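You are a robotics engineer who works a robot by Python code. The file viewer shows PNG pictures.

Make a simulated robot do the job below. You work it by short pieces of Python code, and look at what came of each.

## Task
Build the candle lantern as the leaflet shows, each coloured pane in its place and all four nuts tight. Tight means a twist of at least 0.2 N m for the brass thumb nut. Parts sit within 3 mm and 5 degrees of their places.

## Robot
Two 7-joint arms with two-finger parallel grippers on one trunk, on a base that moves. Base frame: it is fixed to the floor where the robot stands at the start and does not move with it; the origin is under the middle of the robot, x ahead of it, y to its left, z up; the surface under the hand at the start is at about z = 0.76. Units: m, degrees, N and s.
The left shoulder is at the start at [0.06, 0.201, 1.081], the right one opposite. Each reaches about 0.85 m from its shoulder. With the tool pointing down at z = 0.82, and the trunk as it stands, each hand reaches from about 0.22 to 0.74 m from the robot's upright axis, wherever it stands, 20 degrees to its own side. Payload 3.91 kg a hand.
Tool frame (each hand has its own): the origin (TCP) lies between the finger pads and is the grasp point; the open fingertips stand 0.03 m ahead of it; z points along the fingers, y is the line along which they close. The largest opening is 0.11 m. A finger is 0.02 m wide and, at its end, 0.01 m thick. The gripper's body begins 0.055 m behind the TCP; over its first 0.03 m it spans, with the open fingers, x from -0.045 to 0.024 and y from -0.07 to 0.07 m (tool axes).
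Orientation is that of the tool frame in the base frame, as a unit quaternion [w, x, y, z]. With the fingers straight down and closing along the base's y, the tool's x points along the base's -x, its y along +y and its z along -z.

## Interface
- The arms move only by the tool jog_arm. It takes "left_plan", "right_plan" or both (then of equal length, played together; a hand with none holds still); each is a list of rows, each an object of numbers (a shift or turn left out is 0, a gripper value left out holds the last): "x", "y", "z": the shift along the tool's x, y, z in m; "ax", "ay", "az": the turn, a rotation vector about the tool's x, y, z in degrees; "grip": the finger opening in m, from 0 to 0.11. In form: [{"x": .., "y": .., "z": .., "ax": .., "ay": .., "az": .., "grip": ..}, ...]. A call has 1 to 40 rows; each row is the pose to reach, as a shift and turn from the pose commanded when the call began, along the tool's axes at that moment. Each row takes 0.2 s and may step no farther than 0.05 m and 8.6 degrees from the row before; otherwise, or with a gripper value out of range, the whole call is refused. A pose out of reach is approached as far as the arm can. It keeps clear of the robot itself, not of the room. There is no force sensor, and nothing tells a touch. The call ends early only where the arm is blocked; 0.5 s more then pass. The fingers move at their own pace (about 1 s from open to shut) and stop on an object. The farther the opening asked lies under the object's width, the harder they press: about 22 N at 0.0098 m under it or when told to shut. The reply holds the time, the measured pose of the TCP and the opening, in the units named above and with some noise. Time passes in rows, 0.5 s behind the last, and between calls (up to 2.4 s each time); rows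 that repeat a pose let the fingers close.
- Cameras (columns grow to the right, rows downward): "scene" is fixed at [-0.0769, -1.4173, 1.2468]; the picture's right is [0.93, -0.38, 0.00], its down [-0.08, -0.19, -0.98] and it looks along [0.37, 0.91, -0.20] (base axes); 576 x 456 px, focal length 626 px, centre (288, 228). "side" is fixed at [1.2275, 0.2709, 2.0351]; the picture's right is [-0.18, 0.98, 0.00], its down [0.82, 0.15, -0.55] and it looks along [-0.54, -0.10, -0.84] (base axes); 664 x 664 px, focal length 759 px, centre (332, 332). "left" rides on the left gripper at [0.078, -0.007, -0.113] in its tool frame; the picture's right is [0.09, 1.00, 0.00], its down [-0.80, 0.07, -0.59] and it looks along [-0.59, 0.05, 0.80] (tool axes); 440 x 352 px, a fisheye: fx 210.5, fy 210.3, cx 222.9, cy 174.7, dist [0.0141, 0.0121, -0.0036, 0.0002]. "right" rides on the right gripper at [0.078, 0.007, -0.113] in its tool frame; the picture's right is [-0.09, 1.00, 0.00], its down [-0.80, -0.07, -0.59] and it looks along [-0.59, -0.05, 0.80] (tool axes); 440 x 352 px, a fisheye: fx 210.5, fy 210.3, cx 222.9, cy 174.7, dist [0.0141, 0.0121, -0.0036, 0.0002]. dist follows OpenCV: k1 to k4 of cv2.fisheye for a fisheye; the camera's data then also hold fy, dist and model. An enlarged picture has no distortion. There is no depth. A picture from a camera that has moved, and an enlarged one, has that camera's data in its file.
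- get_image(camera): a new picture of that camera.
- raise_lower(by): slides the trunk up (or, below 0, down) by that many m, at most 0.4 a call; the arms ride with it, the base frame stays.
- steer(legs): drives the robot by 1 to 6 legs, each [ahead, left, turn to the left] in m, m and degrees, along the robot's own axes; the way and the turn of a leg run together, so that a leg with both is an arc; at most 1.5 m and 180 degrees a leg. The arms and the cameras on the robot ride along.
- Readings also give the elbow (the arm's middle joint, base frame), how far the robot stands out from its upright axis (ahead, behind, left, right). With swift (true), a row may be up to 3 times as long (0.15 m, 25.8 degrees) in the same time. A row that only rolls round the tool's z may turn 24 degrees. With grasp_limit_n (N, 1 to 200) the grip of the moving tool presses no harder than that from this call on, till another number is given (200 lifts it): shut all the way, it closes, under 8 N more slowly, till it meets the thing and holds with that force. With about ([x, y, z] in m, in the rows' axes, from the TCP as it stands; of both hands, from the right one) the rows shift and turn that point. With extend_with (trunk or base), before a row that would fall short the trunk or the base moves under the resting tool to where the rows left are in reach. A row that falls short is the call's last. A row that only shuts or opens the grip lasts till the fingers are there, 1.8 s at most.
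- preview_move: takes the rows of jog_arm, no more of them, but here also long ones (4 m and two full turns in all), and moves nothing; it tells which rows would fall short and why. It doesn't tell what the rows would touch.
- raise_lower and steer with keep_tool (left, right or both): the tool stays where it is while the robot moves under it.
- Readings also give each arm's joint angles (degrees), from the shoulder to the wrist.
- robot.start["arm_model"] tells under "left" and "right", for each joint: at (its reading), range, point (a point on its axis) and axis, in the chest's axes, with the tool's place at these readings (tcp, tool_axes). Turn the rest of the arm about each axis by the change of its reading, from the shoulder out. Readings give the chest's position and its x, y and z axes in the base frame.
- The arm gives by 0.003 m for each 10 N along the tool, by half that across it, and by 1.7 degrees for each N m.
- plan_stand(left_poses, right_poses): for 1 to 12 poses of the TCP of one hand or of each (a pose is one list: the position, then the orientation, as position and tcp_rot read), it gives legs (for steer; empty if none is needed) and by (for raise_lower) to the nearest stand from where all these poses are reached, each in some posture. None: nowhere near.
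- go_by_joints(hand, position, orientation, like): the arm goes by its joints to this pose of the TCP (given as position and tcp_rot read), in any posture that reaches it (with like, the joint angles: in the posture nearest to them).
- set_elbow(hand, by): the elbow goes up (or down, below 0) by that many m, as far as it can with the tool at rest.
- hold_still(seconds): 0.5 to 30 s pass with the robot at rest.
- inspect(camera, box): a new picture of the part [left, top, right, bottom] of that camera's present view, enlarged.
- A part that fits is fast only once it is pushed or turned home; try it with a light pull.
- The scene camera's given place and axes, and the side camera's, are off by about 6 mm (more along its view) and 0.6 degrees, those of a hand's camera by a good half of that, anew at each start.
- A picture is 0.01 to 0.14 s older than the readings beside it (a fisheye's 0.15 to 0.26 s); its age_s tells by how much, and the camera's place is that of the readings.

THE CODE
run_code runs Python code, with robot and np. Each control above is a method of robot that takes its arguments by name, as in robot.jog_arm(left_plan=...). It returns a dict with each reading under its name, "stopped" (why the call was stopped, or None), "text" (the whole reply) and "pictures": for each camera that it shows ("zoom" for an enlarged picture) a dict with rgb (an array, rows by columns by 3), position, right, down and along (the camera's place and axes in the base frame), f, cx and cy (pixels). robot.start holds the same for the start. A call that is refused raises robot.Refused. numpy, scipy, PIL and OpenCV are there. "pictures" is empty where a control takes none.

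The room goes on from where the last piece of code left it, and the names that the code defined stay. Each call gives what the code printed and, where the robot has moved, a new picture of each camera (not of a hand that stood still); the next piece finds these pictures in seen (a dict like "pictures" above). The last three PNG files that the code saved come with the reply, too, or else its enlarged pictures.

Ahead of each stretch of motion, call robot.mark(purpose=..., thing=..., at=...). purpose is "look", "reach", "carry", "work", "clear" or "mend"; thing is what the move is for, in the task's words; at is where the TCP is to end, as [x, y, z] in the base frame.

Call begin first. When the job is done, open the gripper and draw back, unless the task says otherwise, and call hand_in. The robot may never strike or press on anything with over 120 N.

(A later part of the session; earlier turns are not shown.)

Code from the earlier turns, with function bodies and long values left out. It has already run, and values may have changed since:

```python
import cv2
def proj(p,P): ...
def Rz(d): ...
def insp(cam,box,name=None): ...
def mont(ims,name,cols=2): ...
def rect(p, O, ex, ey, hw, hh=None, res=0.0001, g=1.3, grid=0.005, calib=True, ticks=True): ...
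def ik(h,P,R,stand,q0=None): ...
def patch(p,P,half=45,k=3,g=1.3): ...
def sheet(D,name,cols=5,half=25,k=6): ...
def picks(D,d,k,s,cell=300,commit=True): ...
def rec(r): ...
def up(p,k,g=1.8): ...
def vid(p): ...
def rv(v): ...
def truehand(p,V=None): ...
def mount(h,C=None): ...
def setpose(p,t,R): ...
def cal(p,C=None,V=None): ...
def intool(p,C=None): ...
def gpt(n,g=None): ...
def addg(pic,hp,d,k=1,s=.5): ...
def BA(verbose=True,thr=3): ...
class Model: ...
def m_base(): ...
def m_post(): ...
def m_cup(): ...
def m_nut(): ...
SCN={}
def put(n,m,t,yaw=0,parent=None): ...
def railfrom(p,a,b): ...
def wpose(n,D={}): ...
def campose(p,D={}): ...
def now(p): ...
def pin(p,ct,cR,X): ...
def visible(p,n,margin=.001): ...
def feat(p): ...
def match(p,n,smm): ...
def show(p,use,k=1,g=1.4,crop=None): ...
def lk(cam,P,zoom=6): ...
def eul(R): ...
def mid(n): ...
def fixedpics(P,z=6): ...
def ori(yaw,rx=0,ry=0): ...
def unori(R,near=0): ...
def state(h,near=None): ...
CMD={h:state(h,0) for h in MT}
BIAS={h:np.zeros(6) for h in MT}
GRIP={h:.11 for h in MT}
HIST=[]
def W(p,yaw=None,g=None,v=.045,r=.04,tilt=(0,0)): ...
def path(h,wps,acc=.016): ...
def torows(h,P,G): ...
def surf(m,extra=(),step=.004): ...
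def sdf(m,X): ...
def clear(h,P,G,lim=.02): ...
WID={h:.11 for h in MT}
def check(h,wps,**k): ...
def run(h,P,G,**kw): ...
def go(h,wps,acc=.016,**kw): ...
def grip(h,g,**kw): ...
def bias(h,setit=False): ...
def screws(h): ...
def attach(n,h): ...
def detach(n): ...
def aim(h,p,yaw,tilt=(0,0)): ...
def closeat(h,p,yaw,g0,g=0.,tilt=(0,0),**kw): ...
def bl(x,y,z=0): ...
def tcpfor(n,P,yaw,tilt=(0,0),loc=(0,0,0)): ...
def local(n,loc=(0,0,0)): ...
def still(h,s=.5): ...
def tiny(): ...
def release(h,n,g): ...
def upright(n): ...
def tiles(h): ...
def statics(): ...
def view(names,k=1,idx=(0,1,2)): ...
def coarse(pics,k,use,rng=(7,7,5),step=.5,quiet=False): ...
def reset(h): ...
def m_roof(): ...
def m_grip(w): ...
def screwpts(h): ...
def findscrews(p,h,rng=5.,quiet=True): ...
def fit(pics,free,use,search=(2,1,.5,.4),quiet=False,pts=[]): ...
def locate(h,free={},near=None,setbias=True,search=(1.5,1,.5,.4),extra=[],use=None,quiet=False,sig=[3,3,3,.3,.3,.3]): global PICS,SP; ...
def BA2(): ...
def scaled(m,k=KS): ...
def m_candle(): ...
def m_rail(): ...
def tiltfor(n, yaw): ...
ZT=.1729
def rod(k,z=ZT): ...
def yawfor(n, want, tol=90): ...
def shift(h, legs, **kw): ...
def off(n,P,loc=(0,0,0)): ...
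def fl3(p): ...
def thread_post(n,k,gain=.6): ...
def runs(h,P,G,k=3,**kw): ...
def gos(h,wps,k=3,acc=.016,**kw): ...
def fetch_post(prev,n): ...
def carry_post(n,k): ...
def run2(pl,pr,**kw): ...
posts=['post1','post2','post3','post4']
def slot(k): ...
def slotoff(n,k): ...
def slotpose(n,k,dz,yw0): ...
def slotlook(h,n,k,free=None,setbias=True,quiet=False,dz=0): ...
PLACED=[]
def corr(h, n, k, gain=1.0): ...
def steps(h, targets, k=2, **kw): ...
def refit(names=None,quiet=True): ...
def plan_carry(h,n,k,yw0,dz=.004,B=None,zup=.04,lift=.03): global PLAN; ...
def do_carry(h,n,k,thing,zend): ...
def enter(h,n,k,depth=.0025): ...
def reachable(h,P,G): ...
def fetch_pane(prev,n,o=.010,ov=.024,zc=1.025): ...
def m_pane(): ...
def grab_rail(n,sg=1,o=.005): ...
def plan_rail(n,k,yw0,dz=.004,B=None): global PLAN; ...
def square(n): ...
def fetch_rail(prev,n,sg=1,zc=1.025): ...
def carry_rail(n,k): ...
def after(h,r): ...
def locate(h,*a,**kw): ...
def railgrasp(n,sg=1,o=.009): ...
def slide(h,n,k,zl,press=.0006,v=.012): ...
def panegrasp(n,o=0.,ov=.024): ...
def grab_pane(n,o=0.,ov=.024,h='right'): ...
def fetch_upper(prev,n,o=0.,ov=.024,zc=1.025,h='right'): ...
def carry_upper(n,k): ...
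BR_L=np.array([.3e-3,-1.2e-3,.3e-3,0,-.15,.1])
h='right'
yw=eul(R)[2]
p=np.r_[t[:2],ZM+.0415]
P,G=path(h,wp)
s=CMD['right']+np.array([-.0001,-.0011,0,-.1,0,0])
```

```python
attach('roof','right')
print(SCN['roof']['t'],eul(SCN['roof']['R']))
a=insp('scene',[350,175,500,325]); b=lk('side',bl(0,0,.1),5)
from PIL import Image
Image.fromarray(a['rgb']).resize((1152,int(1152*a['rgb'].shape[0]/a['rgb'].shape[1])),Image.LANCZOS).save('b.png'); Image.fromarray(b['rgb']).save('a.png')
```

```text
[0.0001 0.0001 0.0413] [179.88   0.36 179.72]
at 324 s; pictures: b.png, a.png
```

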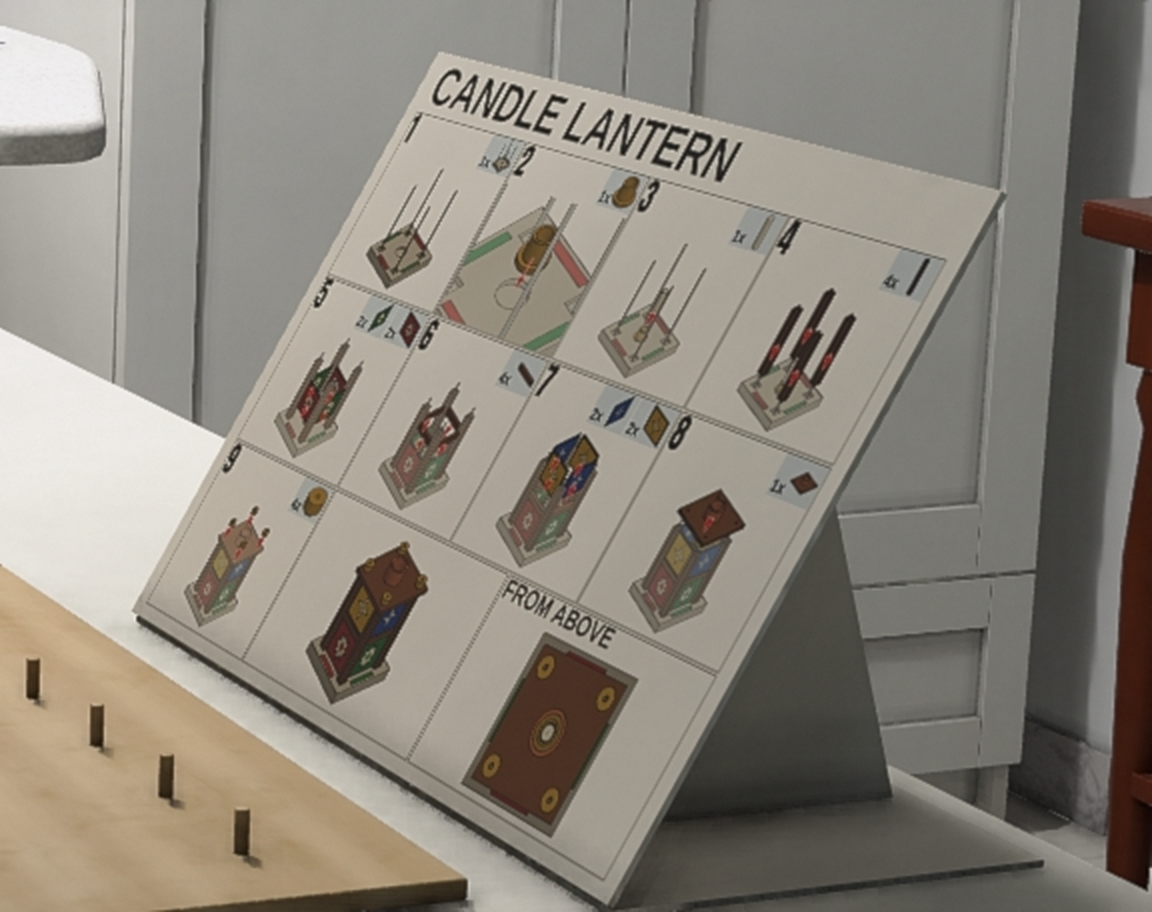

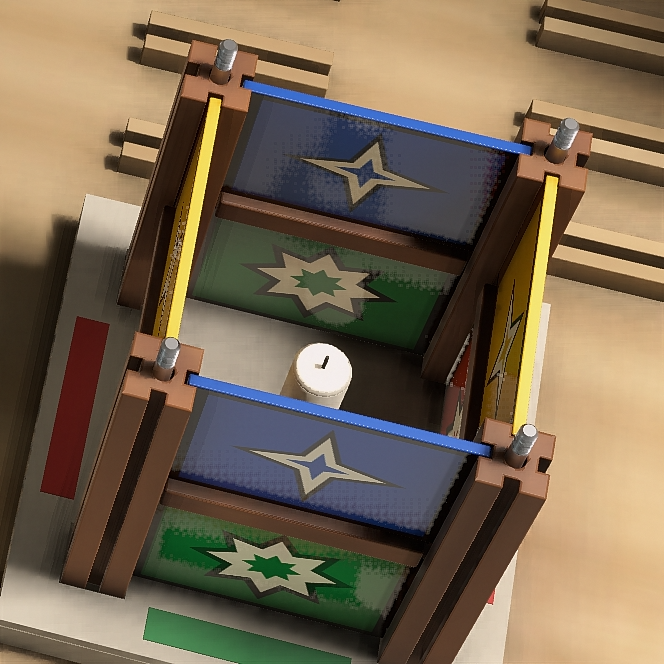

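```python
h='right'; n='roof'
byaw=eul(wpose('base')[1])[2]; print('base yaw',byaw, 'BR_L',BR_L)
yw=yawfor(n,byaw); tl=tiltfor(n,yw); print(yw,tl)
tgt=tcpfor(n,bl(0,0,ZT+.005),yw,tl); print(tgt)
cur=state(h)
BIAS[h]=np.array(BR_L) if len(BR_L)==6 else BIAS[h]
s0=CMD[h]+BIAS[h]
wps=[W(s0[:3]+[0,0,.06],s0[3],v=.02,r=.03,tilt=tuple(s0[4:])),W([.50,.16,1.04],-7,v=.04,r=.1,tilt=tl),W(tgt+[0,0,.03],yw,v=.035,r=.02,tilt=tl),W(tgt,yw,v=.008,r=0,tilt=tl)]
P,G=path(h,wps,.012); print(len(P)); print(np.round(P,4)); print(clear(h,P,G,.03)); print(reachable(h,P,G))
```

```text
base yaw -4.61 BR_L [ 0.0003 -0.0012  0.0003  0.     -0.15    0.1   ]
-4.8858886020204295 (np.float64(0.1478309838795113), np.float64(0.3540100422039902))
[0.6313 0.4375 1.0116]
25
[[  0.3901  -0.0722   0.8159 -10.94     0.15    -0.15  ]
 [  0.3901  -0.0722   0.8331 -10.94     0.15    -0.15  ]
 [  0.3906  -0.071    0.8529 -10.9202   0.1507  -0.148 ]
 [  0.394   -0.0638   0.8715 -10.7984   0.1553  -0.1355]
 [  0.4033  -0.0441   0.8904 -10.4659   0.1678  -0.1014]
 [  0.417   -0.0148   0.9118  -9.9704   0.1864  -0.0506]
 [  0.4312   0.0153   0.9336  -9.4625   0.2054   0.0015]
 [  0.4453   0.0454   0.9555  -8.9546   0.2245   0.0536]
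 [  0.4594   0.0755   0.9774  -8.4468   0.2435   0.1057]
 [  0.4738   0.106    0.9984  -7.946    0.2619   0.1557]
 [  0.4891   0.1385   1.0157  -7.4798   0.2769   0.1967]
 [  0.5043   0.1708   1.028   -7.0778   0.2875   0.2258]
 [  0.5188   0.2015   1.0355  -6.749    0.294    0.2435]
 [  0.5336   0.2328   1.0395  -6.4623   0.2973   0.2526]
 [  0.5485   0.2643   1.0403  -6.2149   0.2978   0.254 ]
 [  0.5634   0.2957   1.0405  -5.9752   0.2978   0.254 ]
 [  0.5782   0.3272   1.0406  -5.7355   0.2978   0.254 ]
 [  0.5931   0.3587   1.0408  -5.4957   0.2978   0.254 ]
 [  0.608    0.3901   1.041   -5.256    0.2978   0.254 ]
 [  0.6206   0.4167   1.0411  -5.0538   0.2978   0.254 ]
 [  0.6279   0.4321   1.0384  -4.9364   0.2978   0.254 ]
 [  0.6303   0.4372   1.0322  -4.8977   0.2978   0.254 ]
 [  0.631    0.4387   1.0245  -4.8861   0.2978   0.254 ]
 [  0.631    0.4387   1.0165  -4.8859   0.2978   0.254 ]
 [  0.631    0.4387   1.0113  -4.8859   0.2978   0.254 ]]
hand-mat:13.0@0 roof-mat:1.0@0 roof-base:5.6@24 roof-post1:24.9@24 roof-post2:25.0@24 roof-post3:24.9@24 roof-post4:25.1@24 roof-Y1:25.4@24 roof-B1:25.9@24 roof-B2:25.9@24 roof-Y2:26.9@24
True
at 324 s; pictures: scene, side
```

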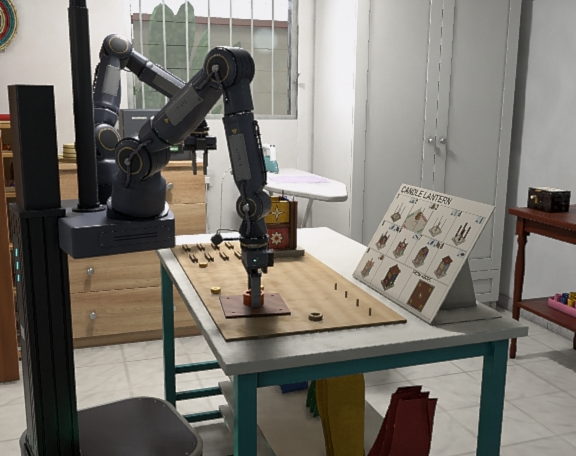

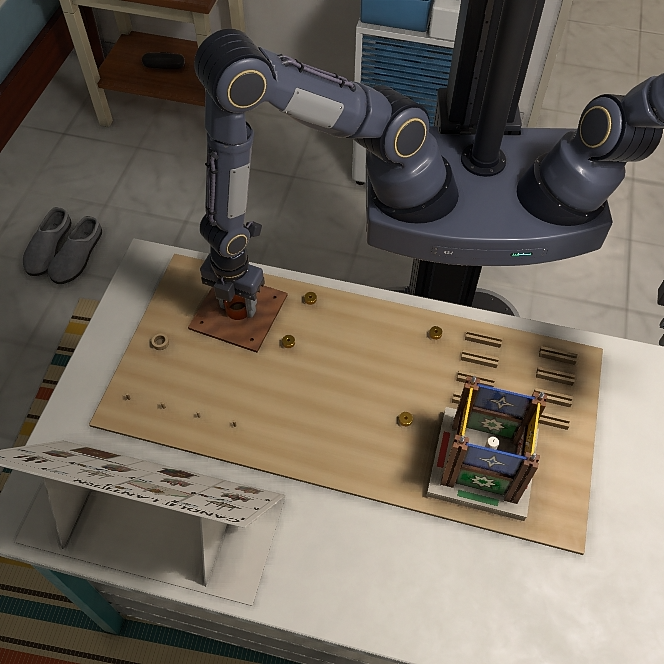

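```python
robot.mark(purpose='carry',thing='roof',at=fl3(tcpfor(n,bl(0,0,.1529),yw,tl)))
runs(h,P,G,k=3)
ex=[lk('side',bl(0,0,.17),4),lk('scene',bl(0,0,.15),6)]
locate(h,{'roof':[1,1,1,1,1,1]},near=bl(0,0,.19),extra=ex)
print(local('roof'))
view(['roof','right','base']+posts,idx=[0,len(PICS)-2,len(PICS)-1])
```

```text
t 330.2 right aim [ 0.6313  0.4375  1.0116 -4.8859  0.1478  0.354 ] read-aim [-0.3  1.7 -0.4 -0.2 -0.1 -0.2] w 0.0494 q [-23.2, 51.9, -1.2, 72.6, -19.3, 64.7, 46.8] trunk 0.031
 fit right [-0.11 -0.02 -0.23 -0.06 -0.07 -0.03] sd [0.03 0.03 0.06 0.03 0.02 0.04]
 fit roof [ 0.45 -0.05 -0.16 -0.12  0.36 -0.02] sd [0.03 0.04 0.06 0.04 0.03 0.04]
   right/roof:265,0.15 side/roof:346,0.06 scene/roof:534,0.18 right/base:85,0.14
   screws px si(0.4,-0.3) si(0.3,-0.3) si(-0.2,-0.3) si(-0.4,-0.3) sc(-0.2,0.4) sc(-0.1,0.6)
  true [ 0.6308  0.439   1.0114 -5.0965  0.0164  0.2299] true-cmd [-0.17  0.27  0.11 -0.21 -0.28 -0.02]
(array([ -0.94,   1.29, 177.87]), array([-0.  ,  0.22, -0.19]))
at 330 s; pictures: scene, right, side, a.png
```

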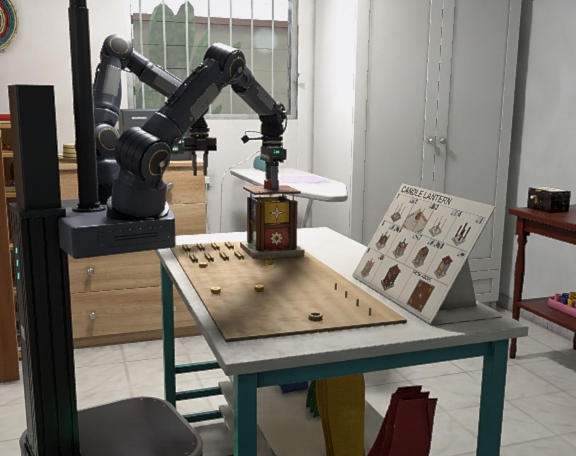

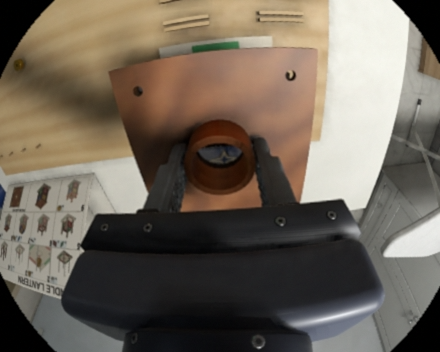

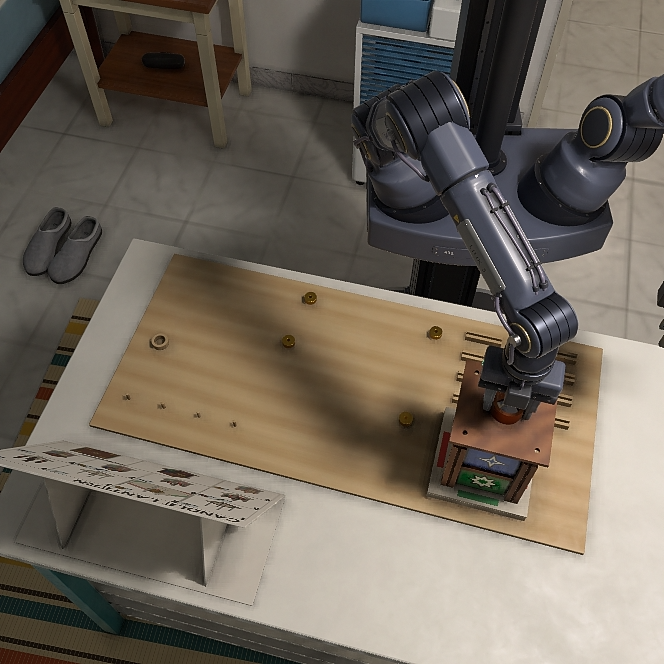

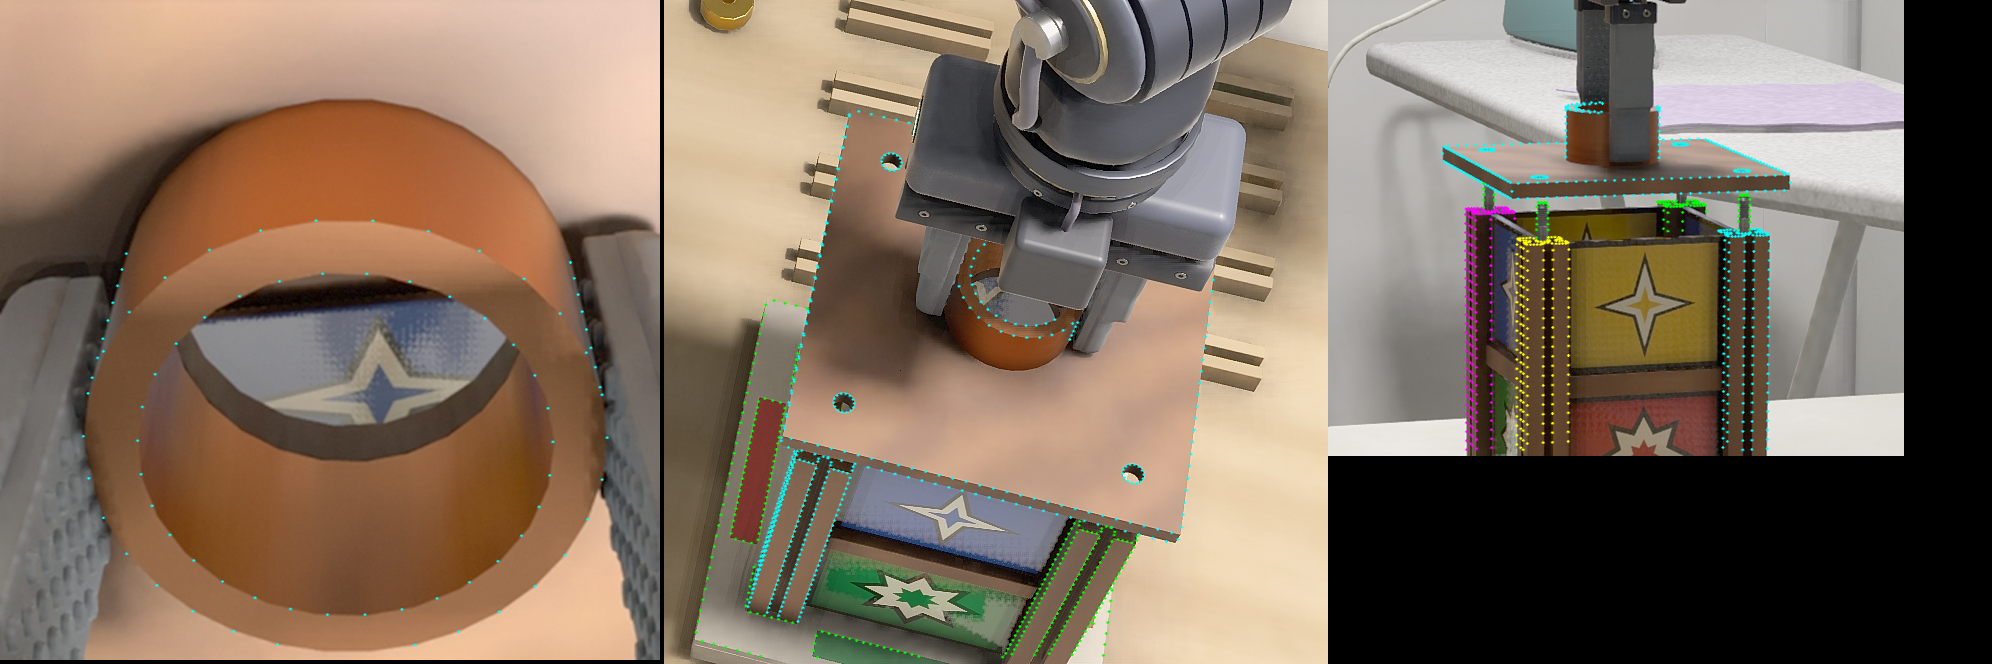

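```python
Rb=wpose('base')[1]
def roofloc():
    ex=[lk('side',bl(0,0,.17),4),lk('scene',bl(0,0,.15),6)]
    locate(h,{'roof':[.5,.5,.5,.5,.5,.5]},near=bl(0,0,.19),extra=ex,quiet=True)
    l=local('roof'); print(l); return l
d=Rb@np.array([.94,-1.29,0])*1e-3*.75
steps(h,[(CMD[h]+np.r_[d[:2],-.004,.1,0,0],2)],k=2); l=roofloc(); tiny()
```

```text
t 331.2 right aim [ 0.6315  0.438   1.0074 -4.9965  0.0164  0.2299] read-aim [ 0.   0.7  0.  -0.  -0.  -0.1] w 0.0494 q [-23.0, 52.2, -1.3, 72.8, -19.4, 64.1, 46.7] trunk 0.031
  true [ 0.6314  0.4379  1.0072 -5.0877 -0.0205  0.452 ] true-cmd [-0.26  0.24 -0.08 -0.3  -0.32  0.2 ]
(array([ -0.18,   0.28, 173.51]), array([-0.01,  0.22, -0.17]))
at 331 s; pictures: scene, right, side, a.png
```

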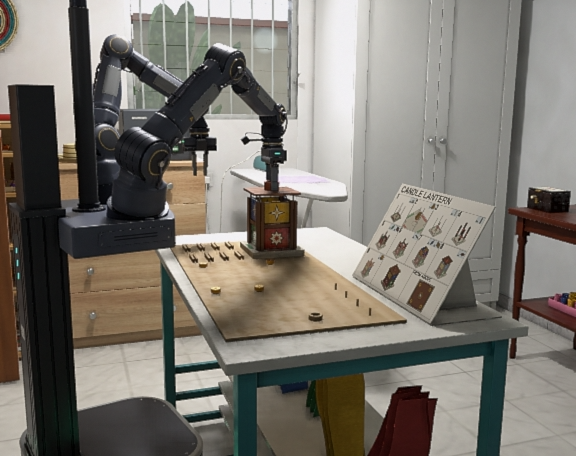

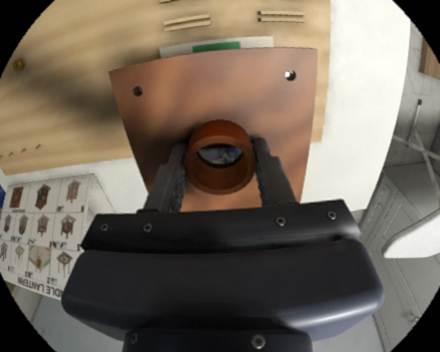

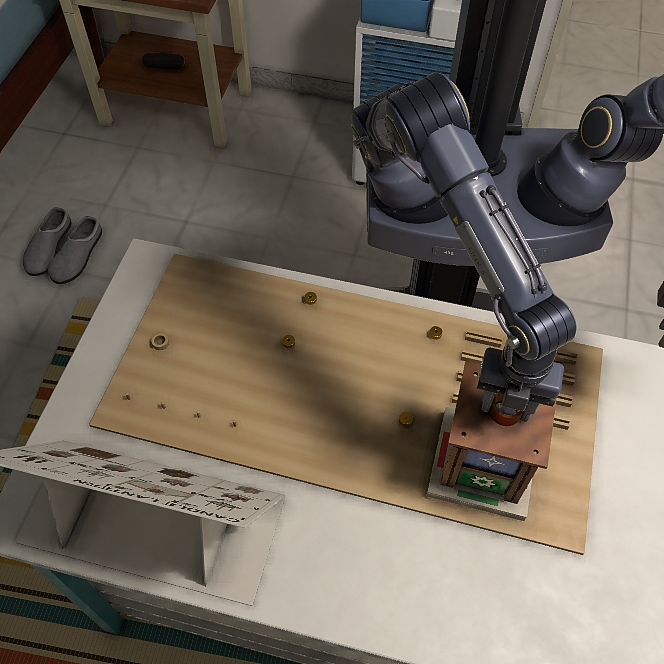

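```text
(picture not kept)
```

```python
steps(h,[(CMD[h]+np.r_[0.0001,-0.0001,-.007,0,0,0],3)],k=1); l=roofloc()
if l[0][2]<167.5 and abs(l[1][0])<.6 and abs(l[1][1])<.8:
    dz=(l[0][2]-152.9+.4)*1e-3
    steps(h,[(CMD[h]+np.r_[0,0,-dz+.002,0,0,0],3),(CMD[h]+np.r_[0,0,-dz,0,0,0],2)],k=1); l=roofloc()
view(['roof','base']+posts,idx=[len(PICS)-2,len(PICS)-1])
```

```text
t 332.1 right aim [ 0.6315  0.4378  1.0002 -5.0877 -0.0205  0.452 ] read-aim [ 0.5 -0.8 -1.1  0.   0.  -0.3] w 0.0494 q [-22.7, 52.6, -1.4, 73.4, -19.5, 63.0, 46.8] trunk 0.031
  true [ 0.6312  0.437   1.0004 -5.0906  0.0382  0.4181] true-cmd [-0.5  -0.6   0.12 -0.3  -0.26  0.16]
(array([ -0.2 ,  -0.64, 166.77]), array([ 0.03,  0.16, -0.18]))
t 333.4 right aim [ 0.6312  0.437   0.9861 -5.0906  0.0382  0.4181] read-aim [ 2.3  0.4  0.2  0.  -0.  -0.5] w 0.0494 q [-22.4, 53.8, -1.7, 73.9, -19.7, 61.2, 46.9] trunk 0.031
  true [ 0.632   0.4369  0.9866 -5.065   0.0077  0.3724] true-cmd [ 0.26 -0.73  0.62 -0.28 -0.29  0.12]
(array([  0.68,  -0.75, 152.92]), array([-0.  ,  0.03, -0.2 ]))
at 333 s; pictures: scene, right, side, a.png
```

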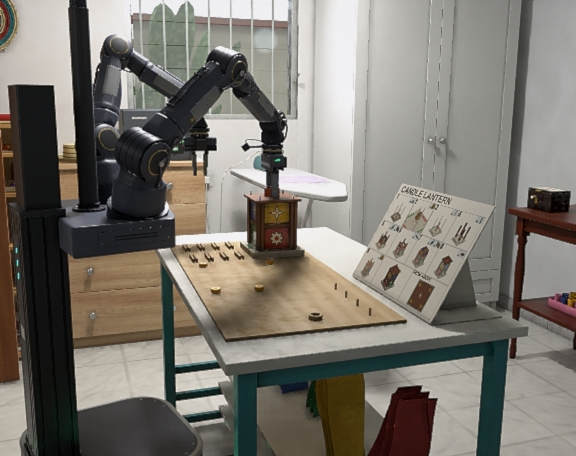

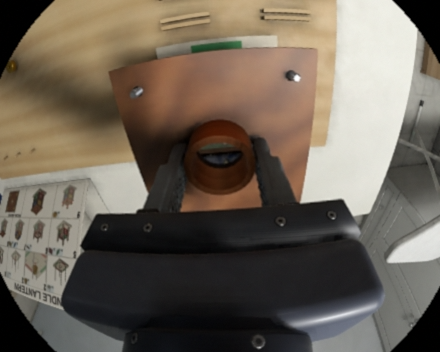

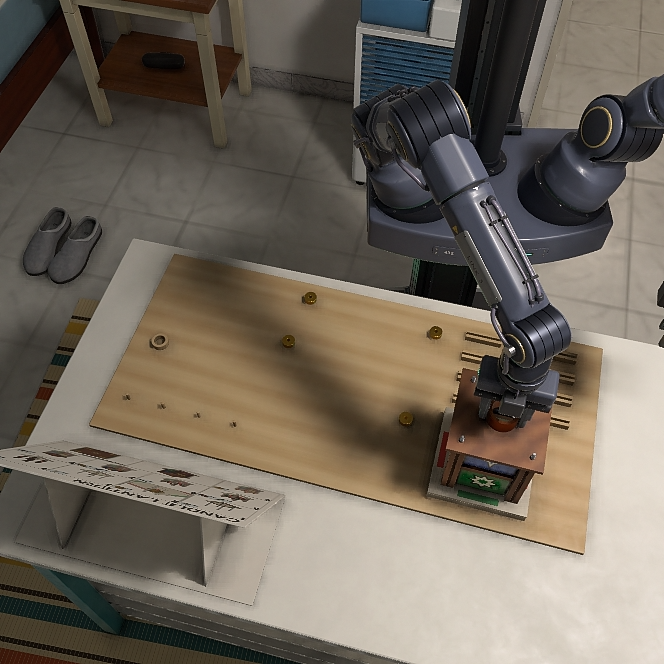

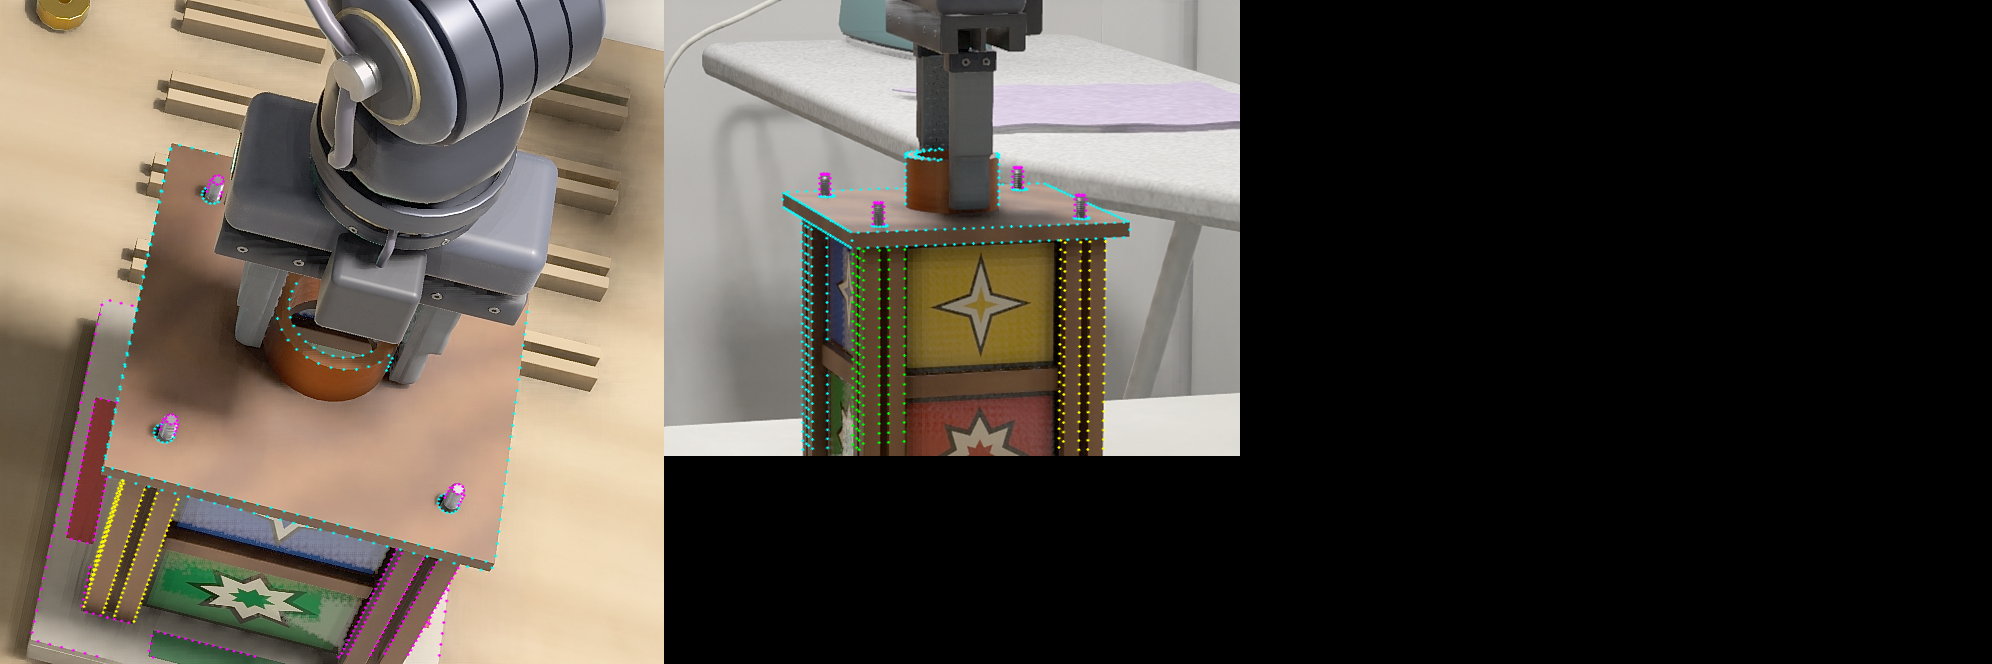

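```python
for q in ['nut1','nut2','nut3','nut4']: print(q,np.round(wpose(q)[0],4),eul(wpose(q)[1]))
print(SCN['nut4']['m'])
ims=[rect(lk('side',wpose(q)[0]+[0,0,.014],6),wpose(q)[0]+[0,0,.014],[0,1,0],[1,0,0],.02,res=.0001,g=1.2,ticks=False) for q in ['nut1','nut2','nut3','nut4']]
mont(ims,'a.png',4)
```

```text
nut1 [0.3359 0.0654 0.7694] [0. 0. 0.]
nut2 [0.446  0.0441 0.7694] [0. 0. 0.]
nut3 [0.3721 0.3247 0.7693] [0. 0. 0.]
nut4 [0.571  0.2913 0.7694] [0. 0. 0.]
<Model object at 0x7f5ebbec2050>
at 333 s; pictures: a.png
```

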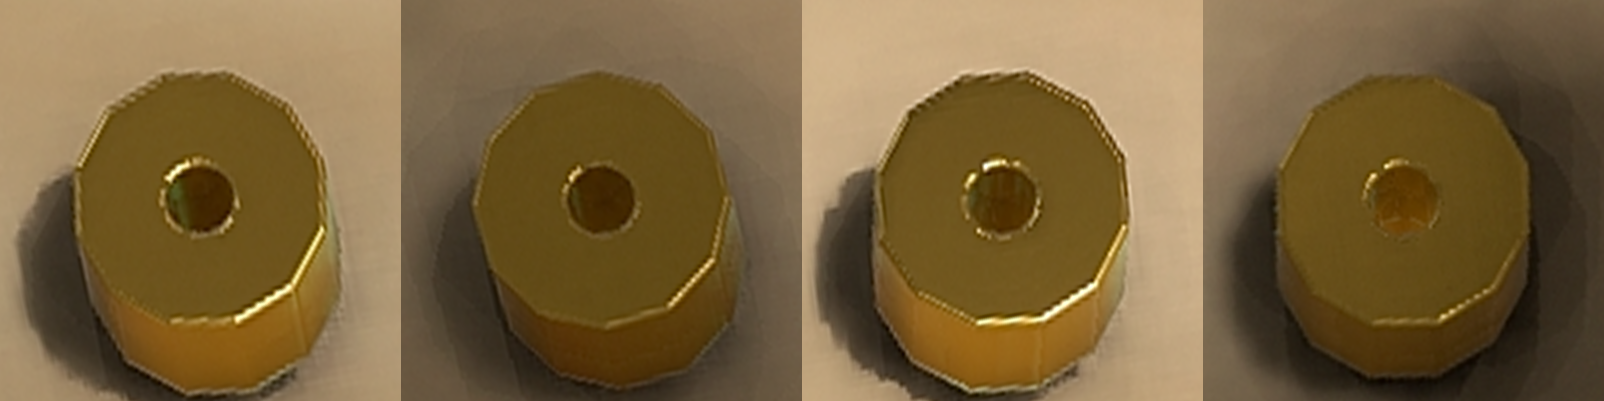

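```python
def m_nut12(af=.0125,ch=.0004):
    m=Model(); r=af/np.cos(np.pi/12); m.cylinder(0,0,af-.0002,.004,.0139,False); m.cylinder(0,0,.0077,0,.004,False)
    pts=[(r*np.cos(a),r*np.sin(a)) for a in (np.arange(12)+.5)*np.pi/6]
    m.poly(pts,.014-ch,.002); m.poly(pts,.004+ch,.002); m.circ(0,0,.0034,.0139,16); return m
NUTS=['nut1','nut2','nut3','nut4']
def nutyaw(q,p):
    t,R=wpose(q); O=t+[0,0,.0137]; a=np.arange(360)*np.pi/180; rr=np.arange(.0112,.0142,.00005); c=cal(p); F=feat(p)
    X=O+np.stack([np.outer(np.cos(a),rr),np.outer(np.sin(a),rr),np.zeros((360,len(rr)))],-1)
    uv=(proj(c,X.reshape(-1,3))-.5).astype(np.float32).reshape(360,len(rr),2)
    I=cv2.remap(F,uv[...,0],uv[...,1],cv2.INTER_CUBIC); G=np.linalg.norm(np.gradient(I,axis=1),axis=2)
    best=[]
    for y in np.arange(-15,15,1.):
        ph=(a-np.radians(y)+np.pi/12)%(np.pi/6)-np.pi/12; sc=0
        for af in(.0123,.0124,.0125,.0126,.0127):
            idx=np.clip(np.round((af/np.cos(ph)-rr[0])/.00005).astype(int),0,len(rr)-1); sc=max(sc,np.sqrt(G[np.arange(360),idx]).mean())
        best.append((sc,y))
    return max(best)[1]
ims=[]
for q in NUTS:
    t=wpose(q)[0]; ps=[lk('side',t+[0,0,.01],6),lk('scene',t+[0,0,.01],6)]
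    y=nutyaw(q,ps[0]); SCN[q]['m']=m_nut12(); SCN[q]['R']=Rz(y)
    fit(ps[:1],{q:[1,1,0,0,0,6]},[q],search=(.8,.5,.4),quiet=True); print(q,y,np.round(wpose(q)[0],4),eul(wpose(q)[1]))
    u=proj(cal(ps[0]),wpose(q)[0]+[0,0,.01])[0]; im=show(ps[0],[q],4,1.3); u=(u*4).astype(int); ims.append(im[max(u[1]-190,0):u[1]+190,max(u[0]-190,0):u[0]+190])
mont(ims,'a.png',4)
```

```text
nut1 2.0 [0.3356 0.0654 0.7694] [0.  0.  1.6]
nut2 -14.0 [0.4458 0.044  0.7694] [  0.     0.   -13.75]
nut3 3.0 [0.3718 0.3247 0.7693] [0.   0.   3.09]
nut4 0.0 [0.5709 0.2913 0.7694] [0.   0.   0.86]
at 333 s; pictures: a.png
```

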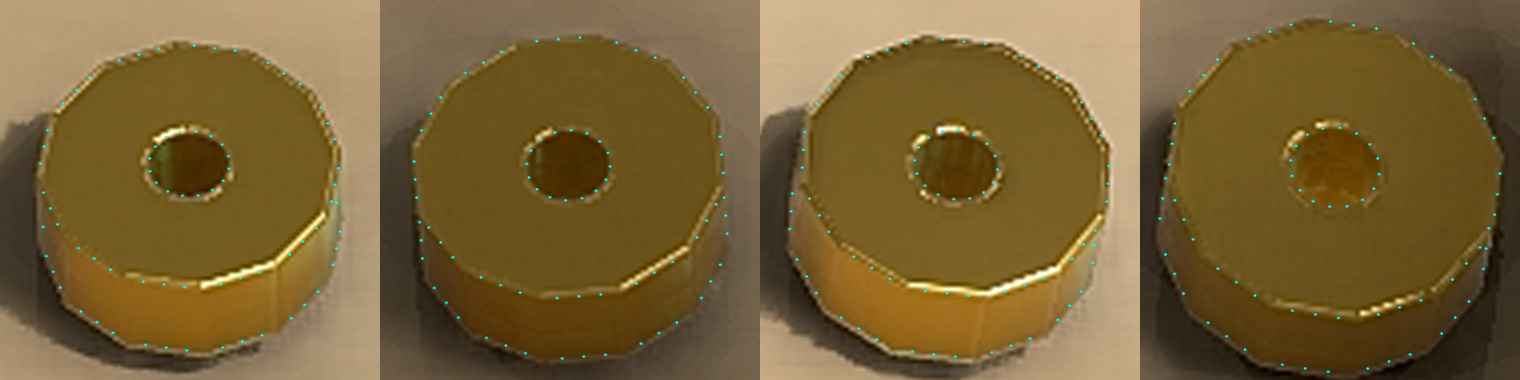

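```python
h='right'
detach('roof'); PLACED.append('roof') if 'roof' not in PLACED else None
stand=(0.0916,0.3713,9.4,.035)
for k in 'ABCD':
    pr=rod(k,ZT)+[0,0,.03]
    q,e=ik(h,pr,ori(0),stand,HIST[-1]['q']); print(k,np.round(pr,4),np.round(q,1),round(e,2))
for nq in NUTS:
    for y in (0,90):
        q,e=ik(h,wpose(nq)[0]+[0,0,.0335],ori(y),stand,HIST[-1]['q']); print(nq,y,np.round(q,1),round(e,2))
n='nut4'; p=wpose(n)[0]+[0,0,.0335]; yw=90.86
GRIP[h]=.066; WID[h]=.066
s0=CMD[h]+BIAS[h]
wps=[W(s0[:3]+[0,0,.05],s0[3],v=.02,r=.015),W([.575,.27,1.03],60,g=.042,v=.045,r=.07),W([.571,.283,.90],yw,v=.045,r=.04),W(p+[0,0,.025],yw,v=.035,r=.02),W(p,yw,v=.01,r=0)]
P,G=path(h,wps); print(len(P)); print(np.round(P[:,:4],4)); print(clear(h,P,G,.03)); print(reachable(h,P,G))
GRIP[h]=0.; WID[h]=.0494
```

```text
A [0.5717 0.3873 0.9953] [-22.1  41.8  -1.7  93.3 -21.8  54.3  44.4] 0.0
B [0.5806 0.497  0.9953] [-31.3  54.5  -1.7  75.8 -18.1  61.4  50. ] 0.0
C [0.6814 0.3785 0.9953] [-15.3  53.6  -1.7  67.2 -19.9  65.6  32.9] 0.0
D [0.6902 0.4881 0.9953] [-23.7  67.4  -1.7  46.4 -17.4  74.9  38.2] 0.0
nut1 0 [ 50.7  40.2  -1.7 140.6  34.3 -20.  -76.7] 0.0
nut1 90 [  50.7   40.2   -1.7  140.6   34.3  -20.  -166.7] 0.0
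nut2 0 [ 39.6  40.4  -1.7 122.  -73.7  14.5  40.2] 0.0
nut2 90 [ 39.6  40.5  -1.7 122.  -73.8  14.5 -49.8] 0.0
nut3 0 [-19.2  61.2  -1.7 133.2  66.6 -19.1 -36.7] 0.0
nut3 90 [ -19.2   61.2   -1.7  133.1 -113.3   19.1   53.3] 0.0
nut4 0 [ -1.9  58.9  -1.7 100.4 -43.   27.9  50. ] 0.0
nut4 90 [ -1.9  58.9  -1.7 100.4 -43.   27.9 -40. ] 0.0
21
[[ 0.6317  0.4376  0.9937 -4.7859]
 [ 0.6317  0.4376  1.0129 -4.7859]
 [ 0.6311  0.4358  1.0323 -4.0878]
 [ 0.6268  0.4232  1.0354  0.8256]
 [ 0.6203  0.4042  1.0347  8.2507]
 [ 0.6134  0.384   1.0339 16.1314]
 [ 0.6065  0.3637  1.0331 24.012 ]
 [ 0.5996  0.3435  1.0323 31.8926]
 [ 0.5927  0.3233  1.0315 39.7733]
 [ 0.5858  0.3031  1.0307 47.6539]
 [ 0.5798  0.2865  1.025  55.5346]
 [ 0.5756  0.2772  1.009  63.4152]
 [ 0.5733  0.2755  0.9828 71.2958]
 [ 0.5723  0.2787  0.9498 79.1765]
 [ 0.5713  0.2822  0.9146 87.0057]
 [ 0.5708  0.2861  0.8786 90.7099]
 [ 0.5706  0.2898  0.8467 91.1391]
 [ 0.5706  0.2914  0.8287 91.1391]
 [ 0.5706  0.2919  0.8189 91.1391]
 [ 0.5706  0.292   0.809  91.1391]
 [ 0.5706  0.292   0.8023 91.1391]]
hand-Y1:17.2@0 hand-Y2:19.9@0 hand-roof:5.8@0 hand-nut4:8.9@19 hand-mat:3.6@20
True
at 333 s; pictures: scene, side
```

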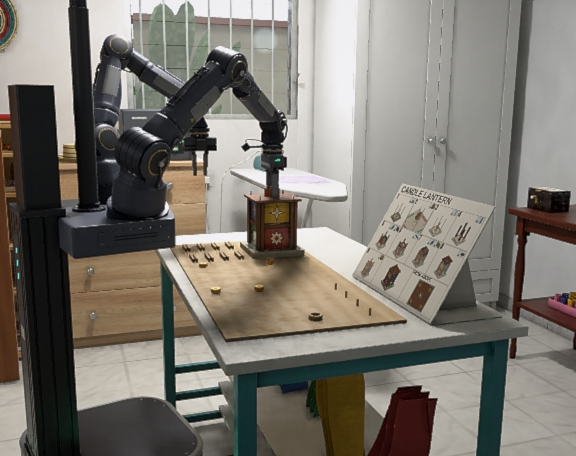

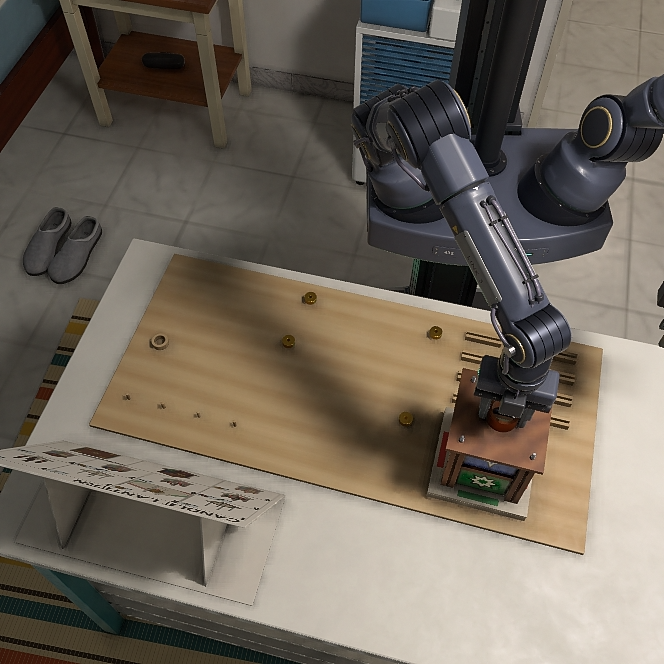

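```python
def clearfrom(h,P,G,i,lim=.03):
    c=CMD[h].copy(); w=WID[h]; CMD[h]=np.array(P[i]); WID[h]=G[i] if G[i]>0 else w
    try: return clear(h,P[i+1:],G[i+1:],lim)
    finally: CMD[h]=c; WID[h]=w
txt=clearfrom(h,P,G,3); print(txt)
robot.mark(purpose='clear',thing='roof',at=fl3(P[2][:3]))
grip(h,.066)
run(h,P[:3],G[:3]) if False else None
robot.mark(purpose='reach',thing='brass thumb nut',at=fl3(p))
runs(h,P,G,k=2)
locate(h,{n:[1,1,.1,0,0,3]},near=wpose(n)[0]+[0,0,.01])
print(n,wpose(n)[0],eul(wpose(n)[1]))
view([n,'right','base'])
```

```text
hand-roof:20.3@16 hand-nut4:8.9@15 hand-mat:3.6@16
t 334.2 right aim [ 0.632   0.4369  0.9866 -5.065   0.0077  0.3724] read-aim [ 0.5  0.6 -1.5  0.5  0.  -0. ] w 0.0655 q [-22.1, 54.0, -1.4, 73.5, -19.5, 61.7, 46.1] trunk 0.031
t 338.9 right aim [ 0.5709  0.2913  0.8029 90.86    0.      0.    ] read-aim [-0.6 -2.  -1.8  0.3  0.1 -0.2] w 0.0417 q [2.6, 59.1, 3.4, 100.9, -51.6, 29.5, -35.1] trunk 0.031
 coarse right [-0.5 -1.5  0.5] score 7.0 next 5.2
 fit right [-0.04  0.54 -0.17  0.19 -0.07  0.36] sd [0.12 0.45 0.18 0.19 0.08 0.13]
 fit nut4 [ 0.16 -0.08  0.04  0.    0.    0.03] sd [0.12 0.42 0.09 0.   0.   1.44]
   right/nut4:77,0.07 scene/nut4:58,0.48 right/nut3:69,0.19
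   screws px sc(-0.1,0.1) sc(-0.1,0.1) sc(-0.1,-0.0) sc(0.1,-0.1)
  true [ 0.57    0.2896  0.8025 91.3859  0.2335 -0.1556] true-cmd [-0.58 -2.4   0.18  0.25 -0.06 -0.04]
nut4 [0.571  0.2912 0.7695] [0.   0.   0.89]
at 339 s; pictures: scene, right, side, a.png
```

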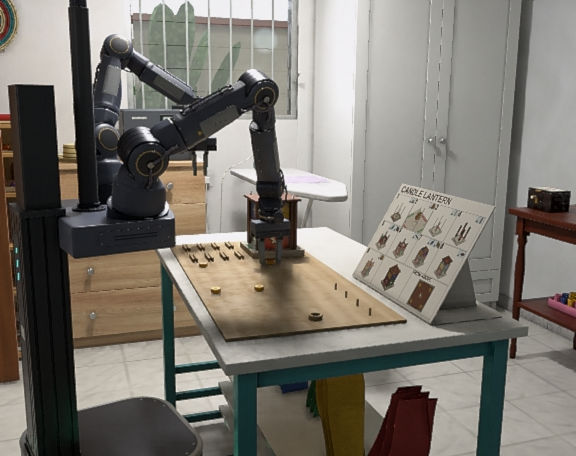

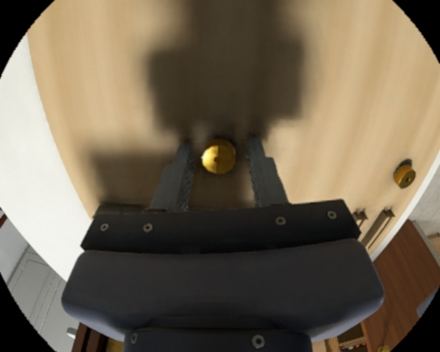

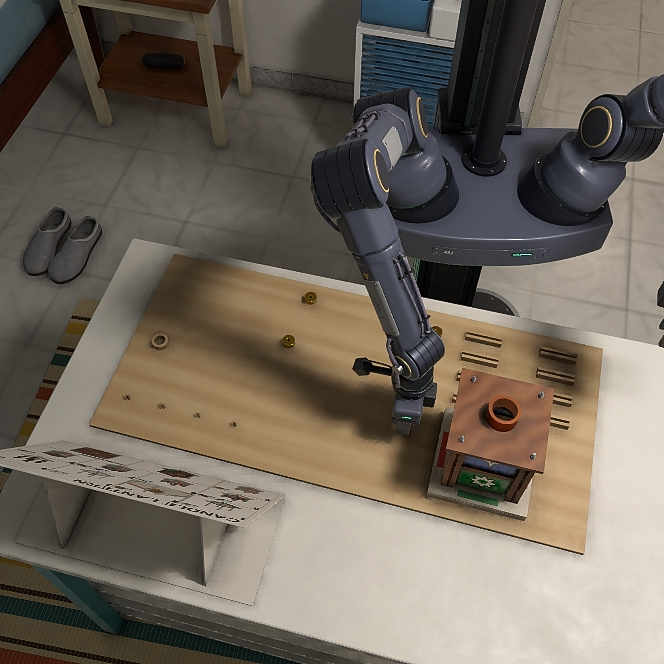

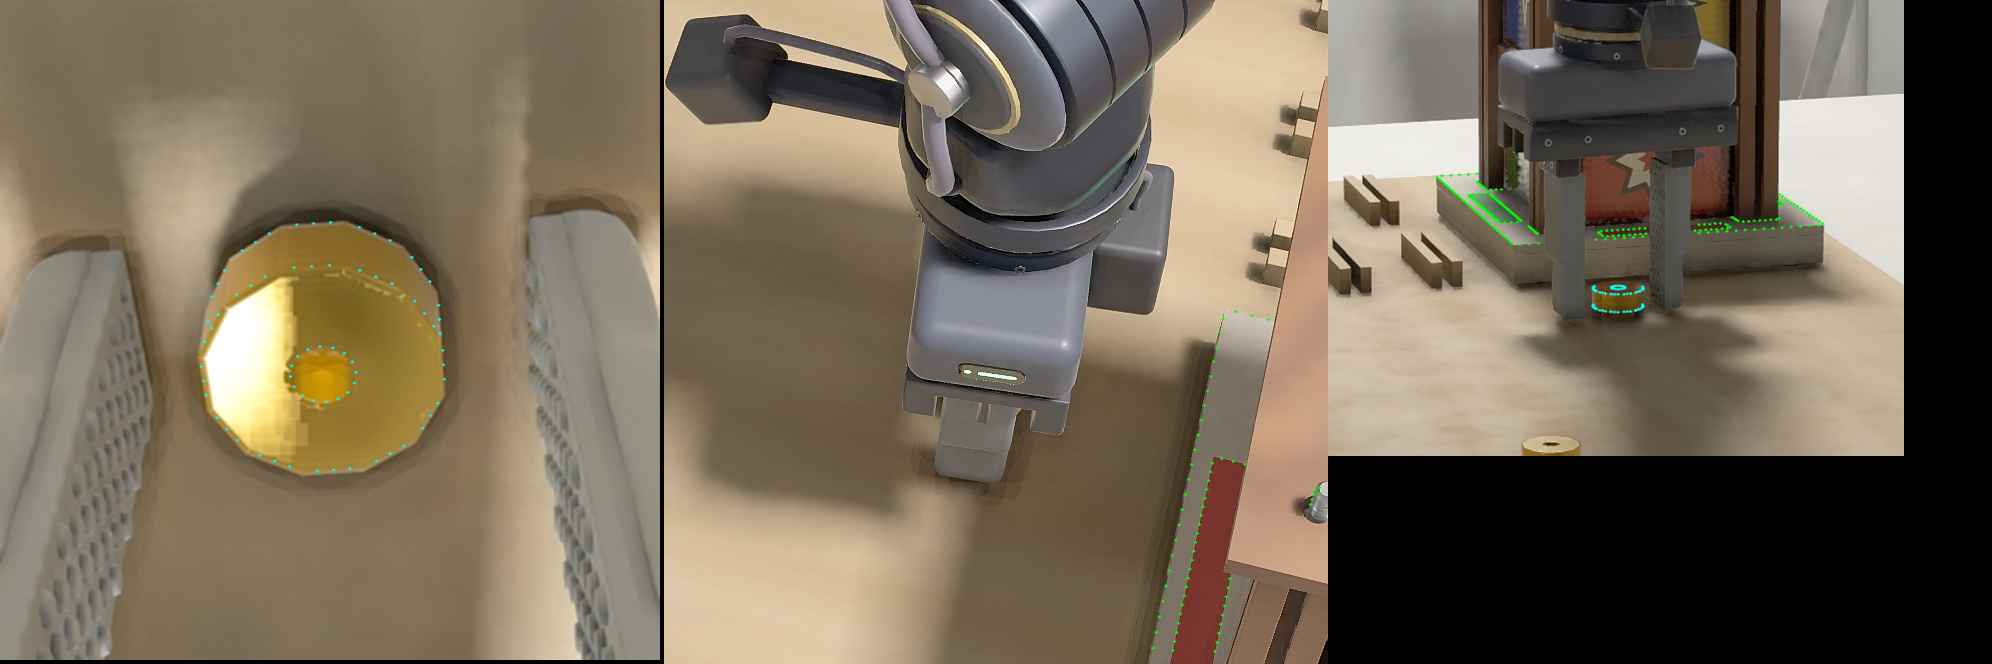

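```python
def rel(n,h,loc=(0,0,0)):
    t,R=wpose(n); th,Rh=wpose(h); return np.round(Rh.T@(t+R@np.array(loc)-th)*1000,2), eul(Rh.T@R)
print(rel(n,h,(0,0,.009)))
s=CMD[h]+np.array([.0007,.0012,.0002,-.3,0,0])
run(h,[s,s,s],[.034]*3)
locate(h,{n:[.3,.3,.1,0,0,3]},near=wpose(n)[0]+[0,0,.01]); print(rel(n,h,(0,0,.009))); tiny()
```

```text
(array([-1.46, -0.97, 24.03]), array([179.77,  -0.16, -89.5 ]))
t 339.6 right aim [ 0.5707  0.2908  0.8027 91.0859  0.2335 -0.1556] read-aim [ 0.7  1.5 -0.2 -0.4 -0.2 -0.1] w 0.0333 q [2.4, 59.2, 3.4, 100.5, -51.2, 29.9, -34.7] trunk 0.031
 coarse right [ 0.5  0.  -0.5] score 8.3 next 4.6
 fit right [-0.18  0.19  0.31 -0.19 -0.13 -0.05] sd [0.1  0.3  0.18 0.19 0.08 0.08]
 fit nut4 [ 0.09  0.06  0.04  0.    0.   -0.03] sd [0.1  0.25 0.09 0.   0.   1.43]
   right/nut4:80,0.07 scene/nut4:47,0.40 right/nut3:69,0.28
   screws px sc(-0.0,-0.1) sc(-0.1,0.0) sc(-0.0,0.2) sc(0.1,0.2)
  true [ 0.5712  0.2912  0.8031 90.8453 -0.0355 -0.2744] true-cmd [-0.07 -1.99  0.63  0.01 -0.33 -0.16]
(array([-0.05,  0.24, 24.64]), array([-179.96,   -0.27,  -90.01]))
at 340 s; pictures: scene, right, side, a.png
```

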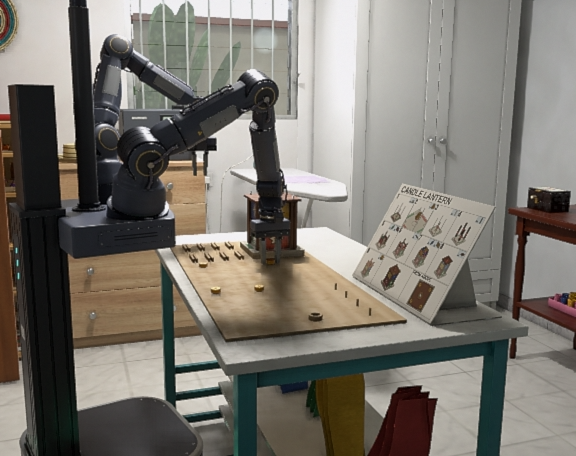

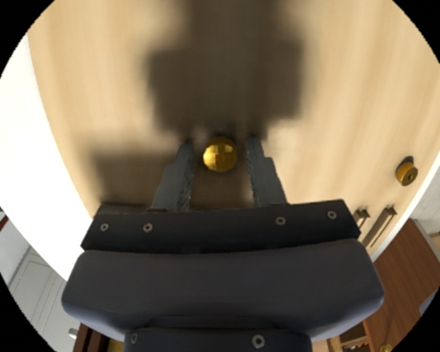

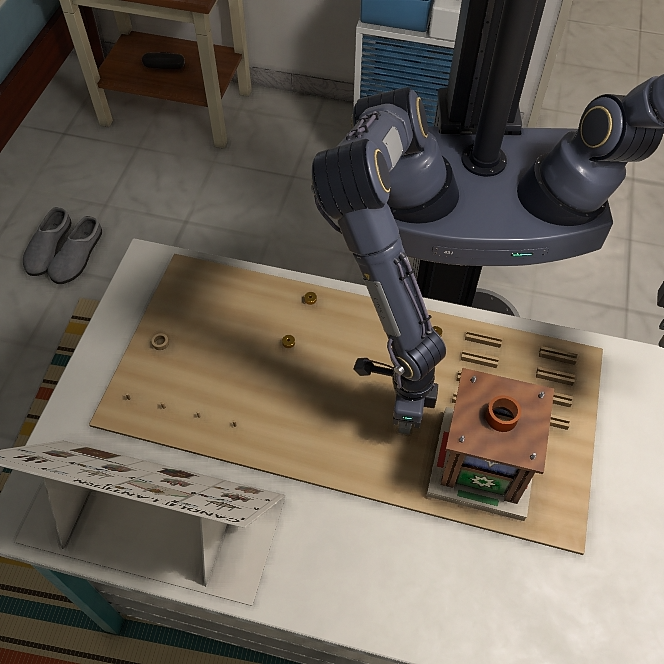

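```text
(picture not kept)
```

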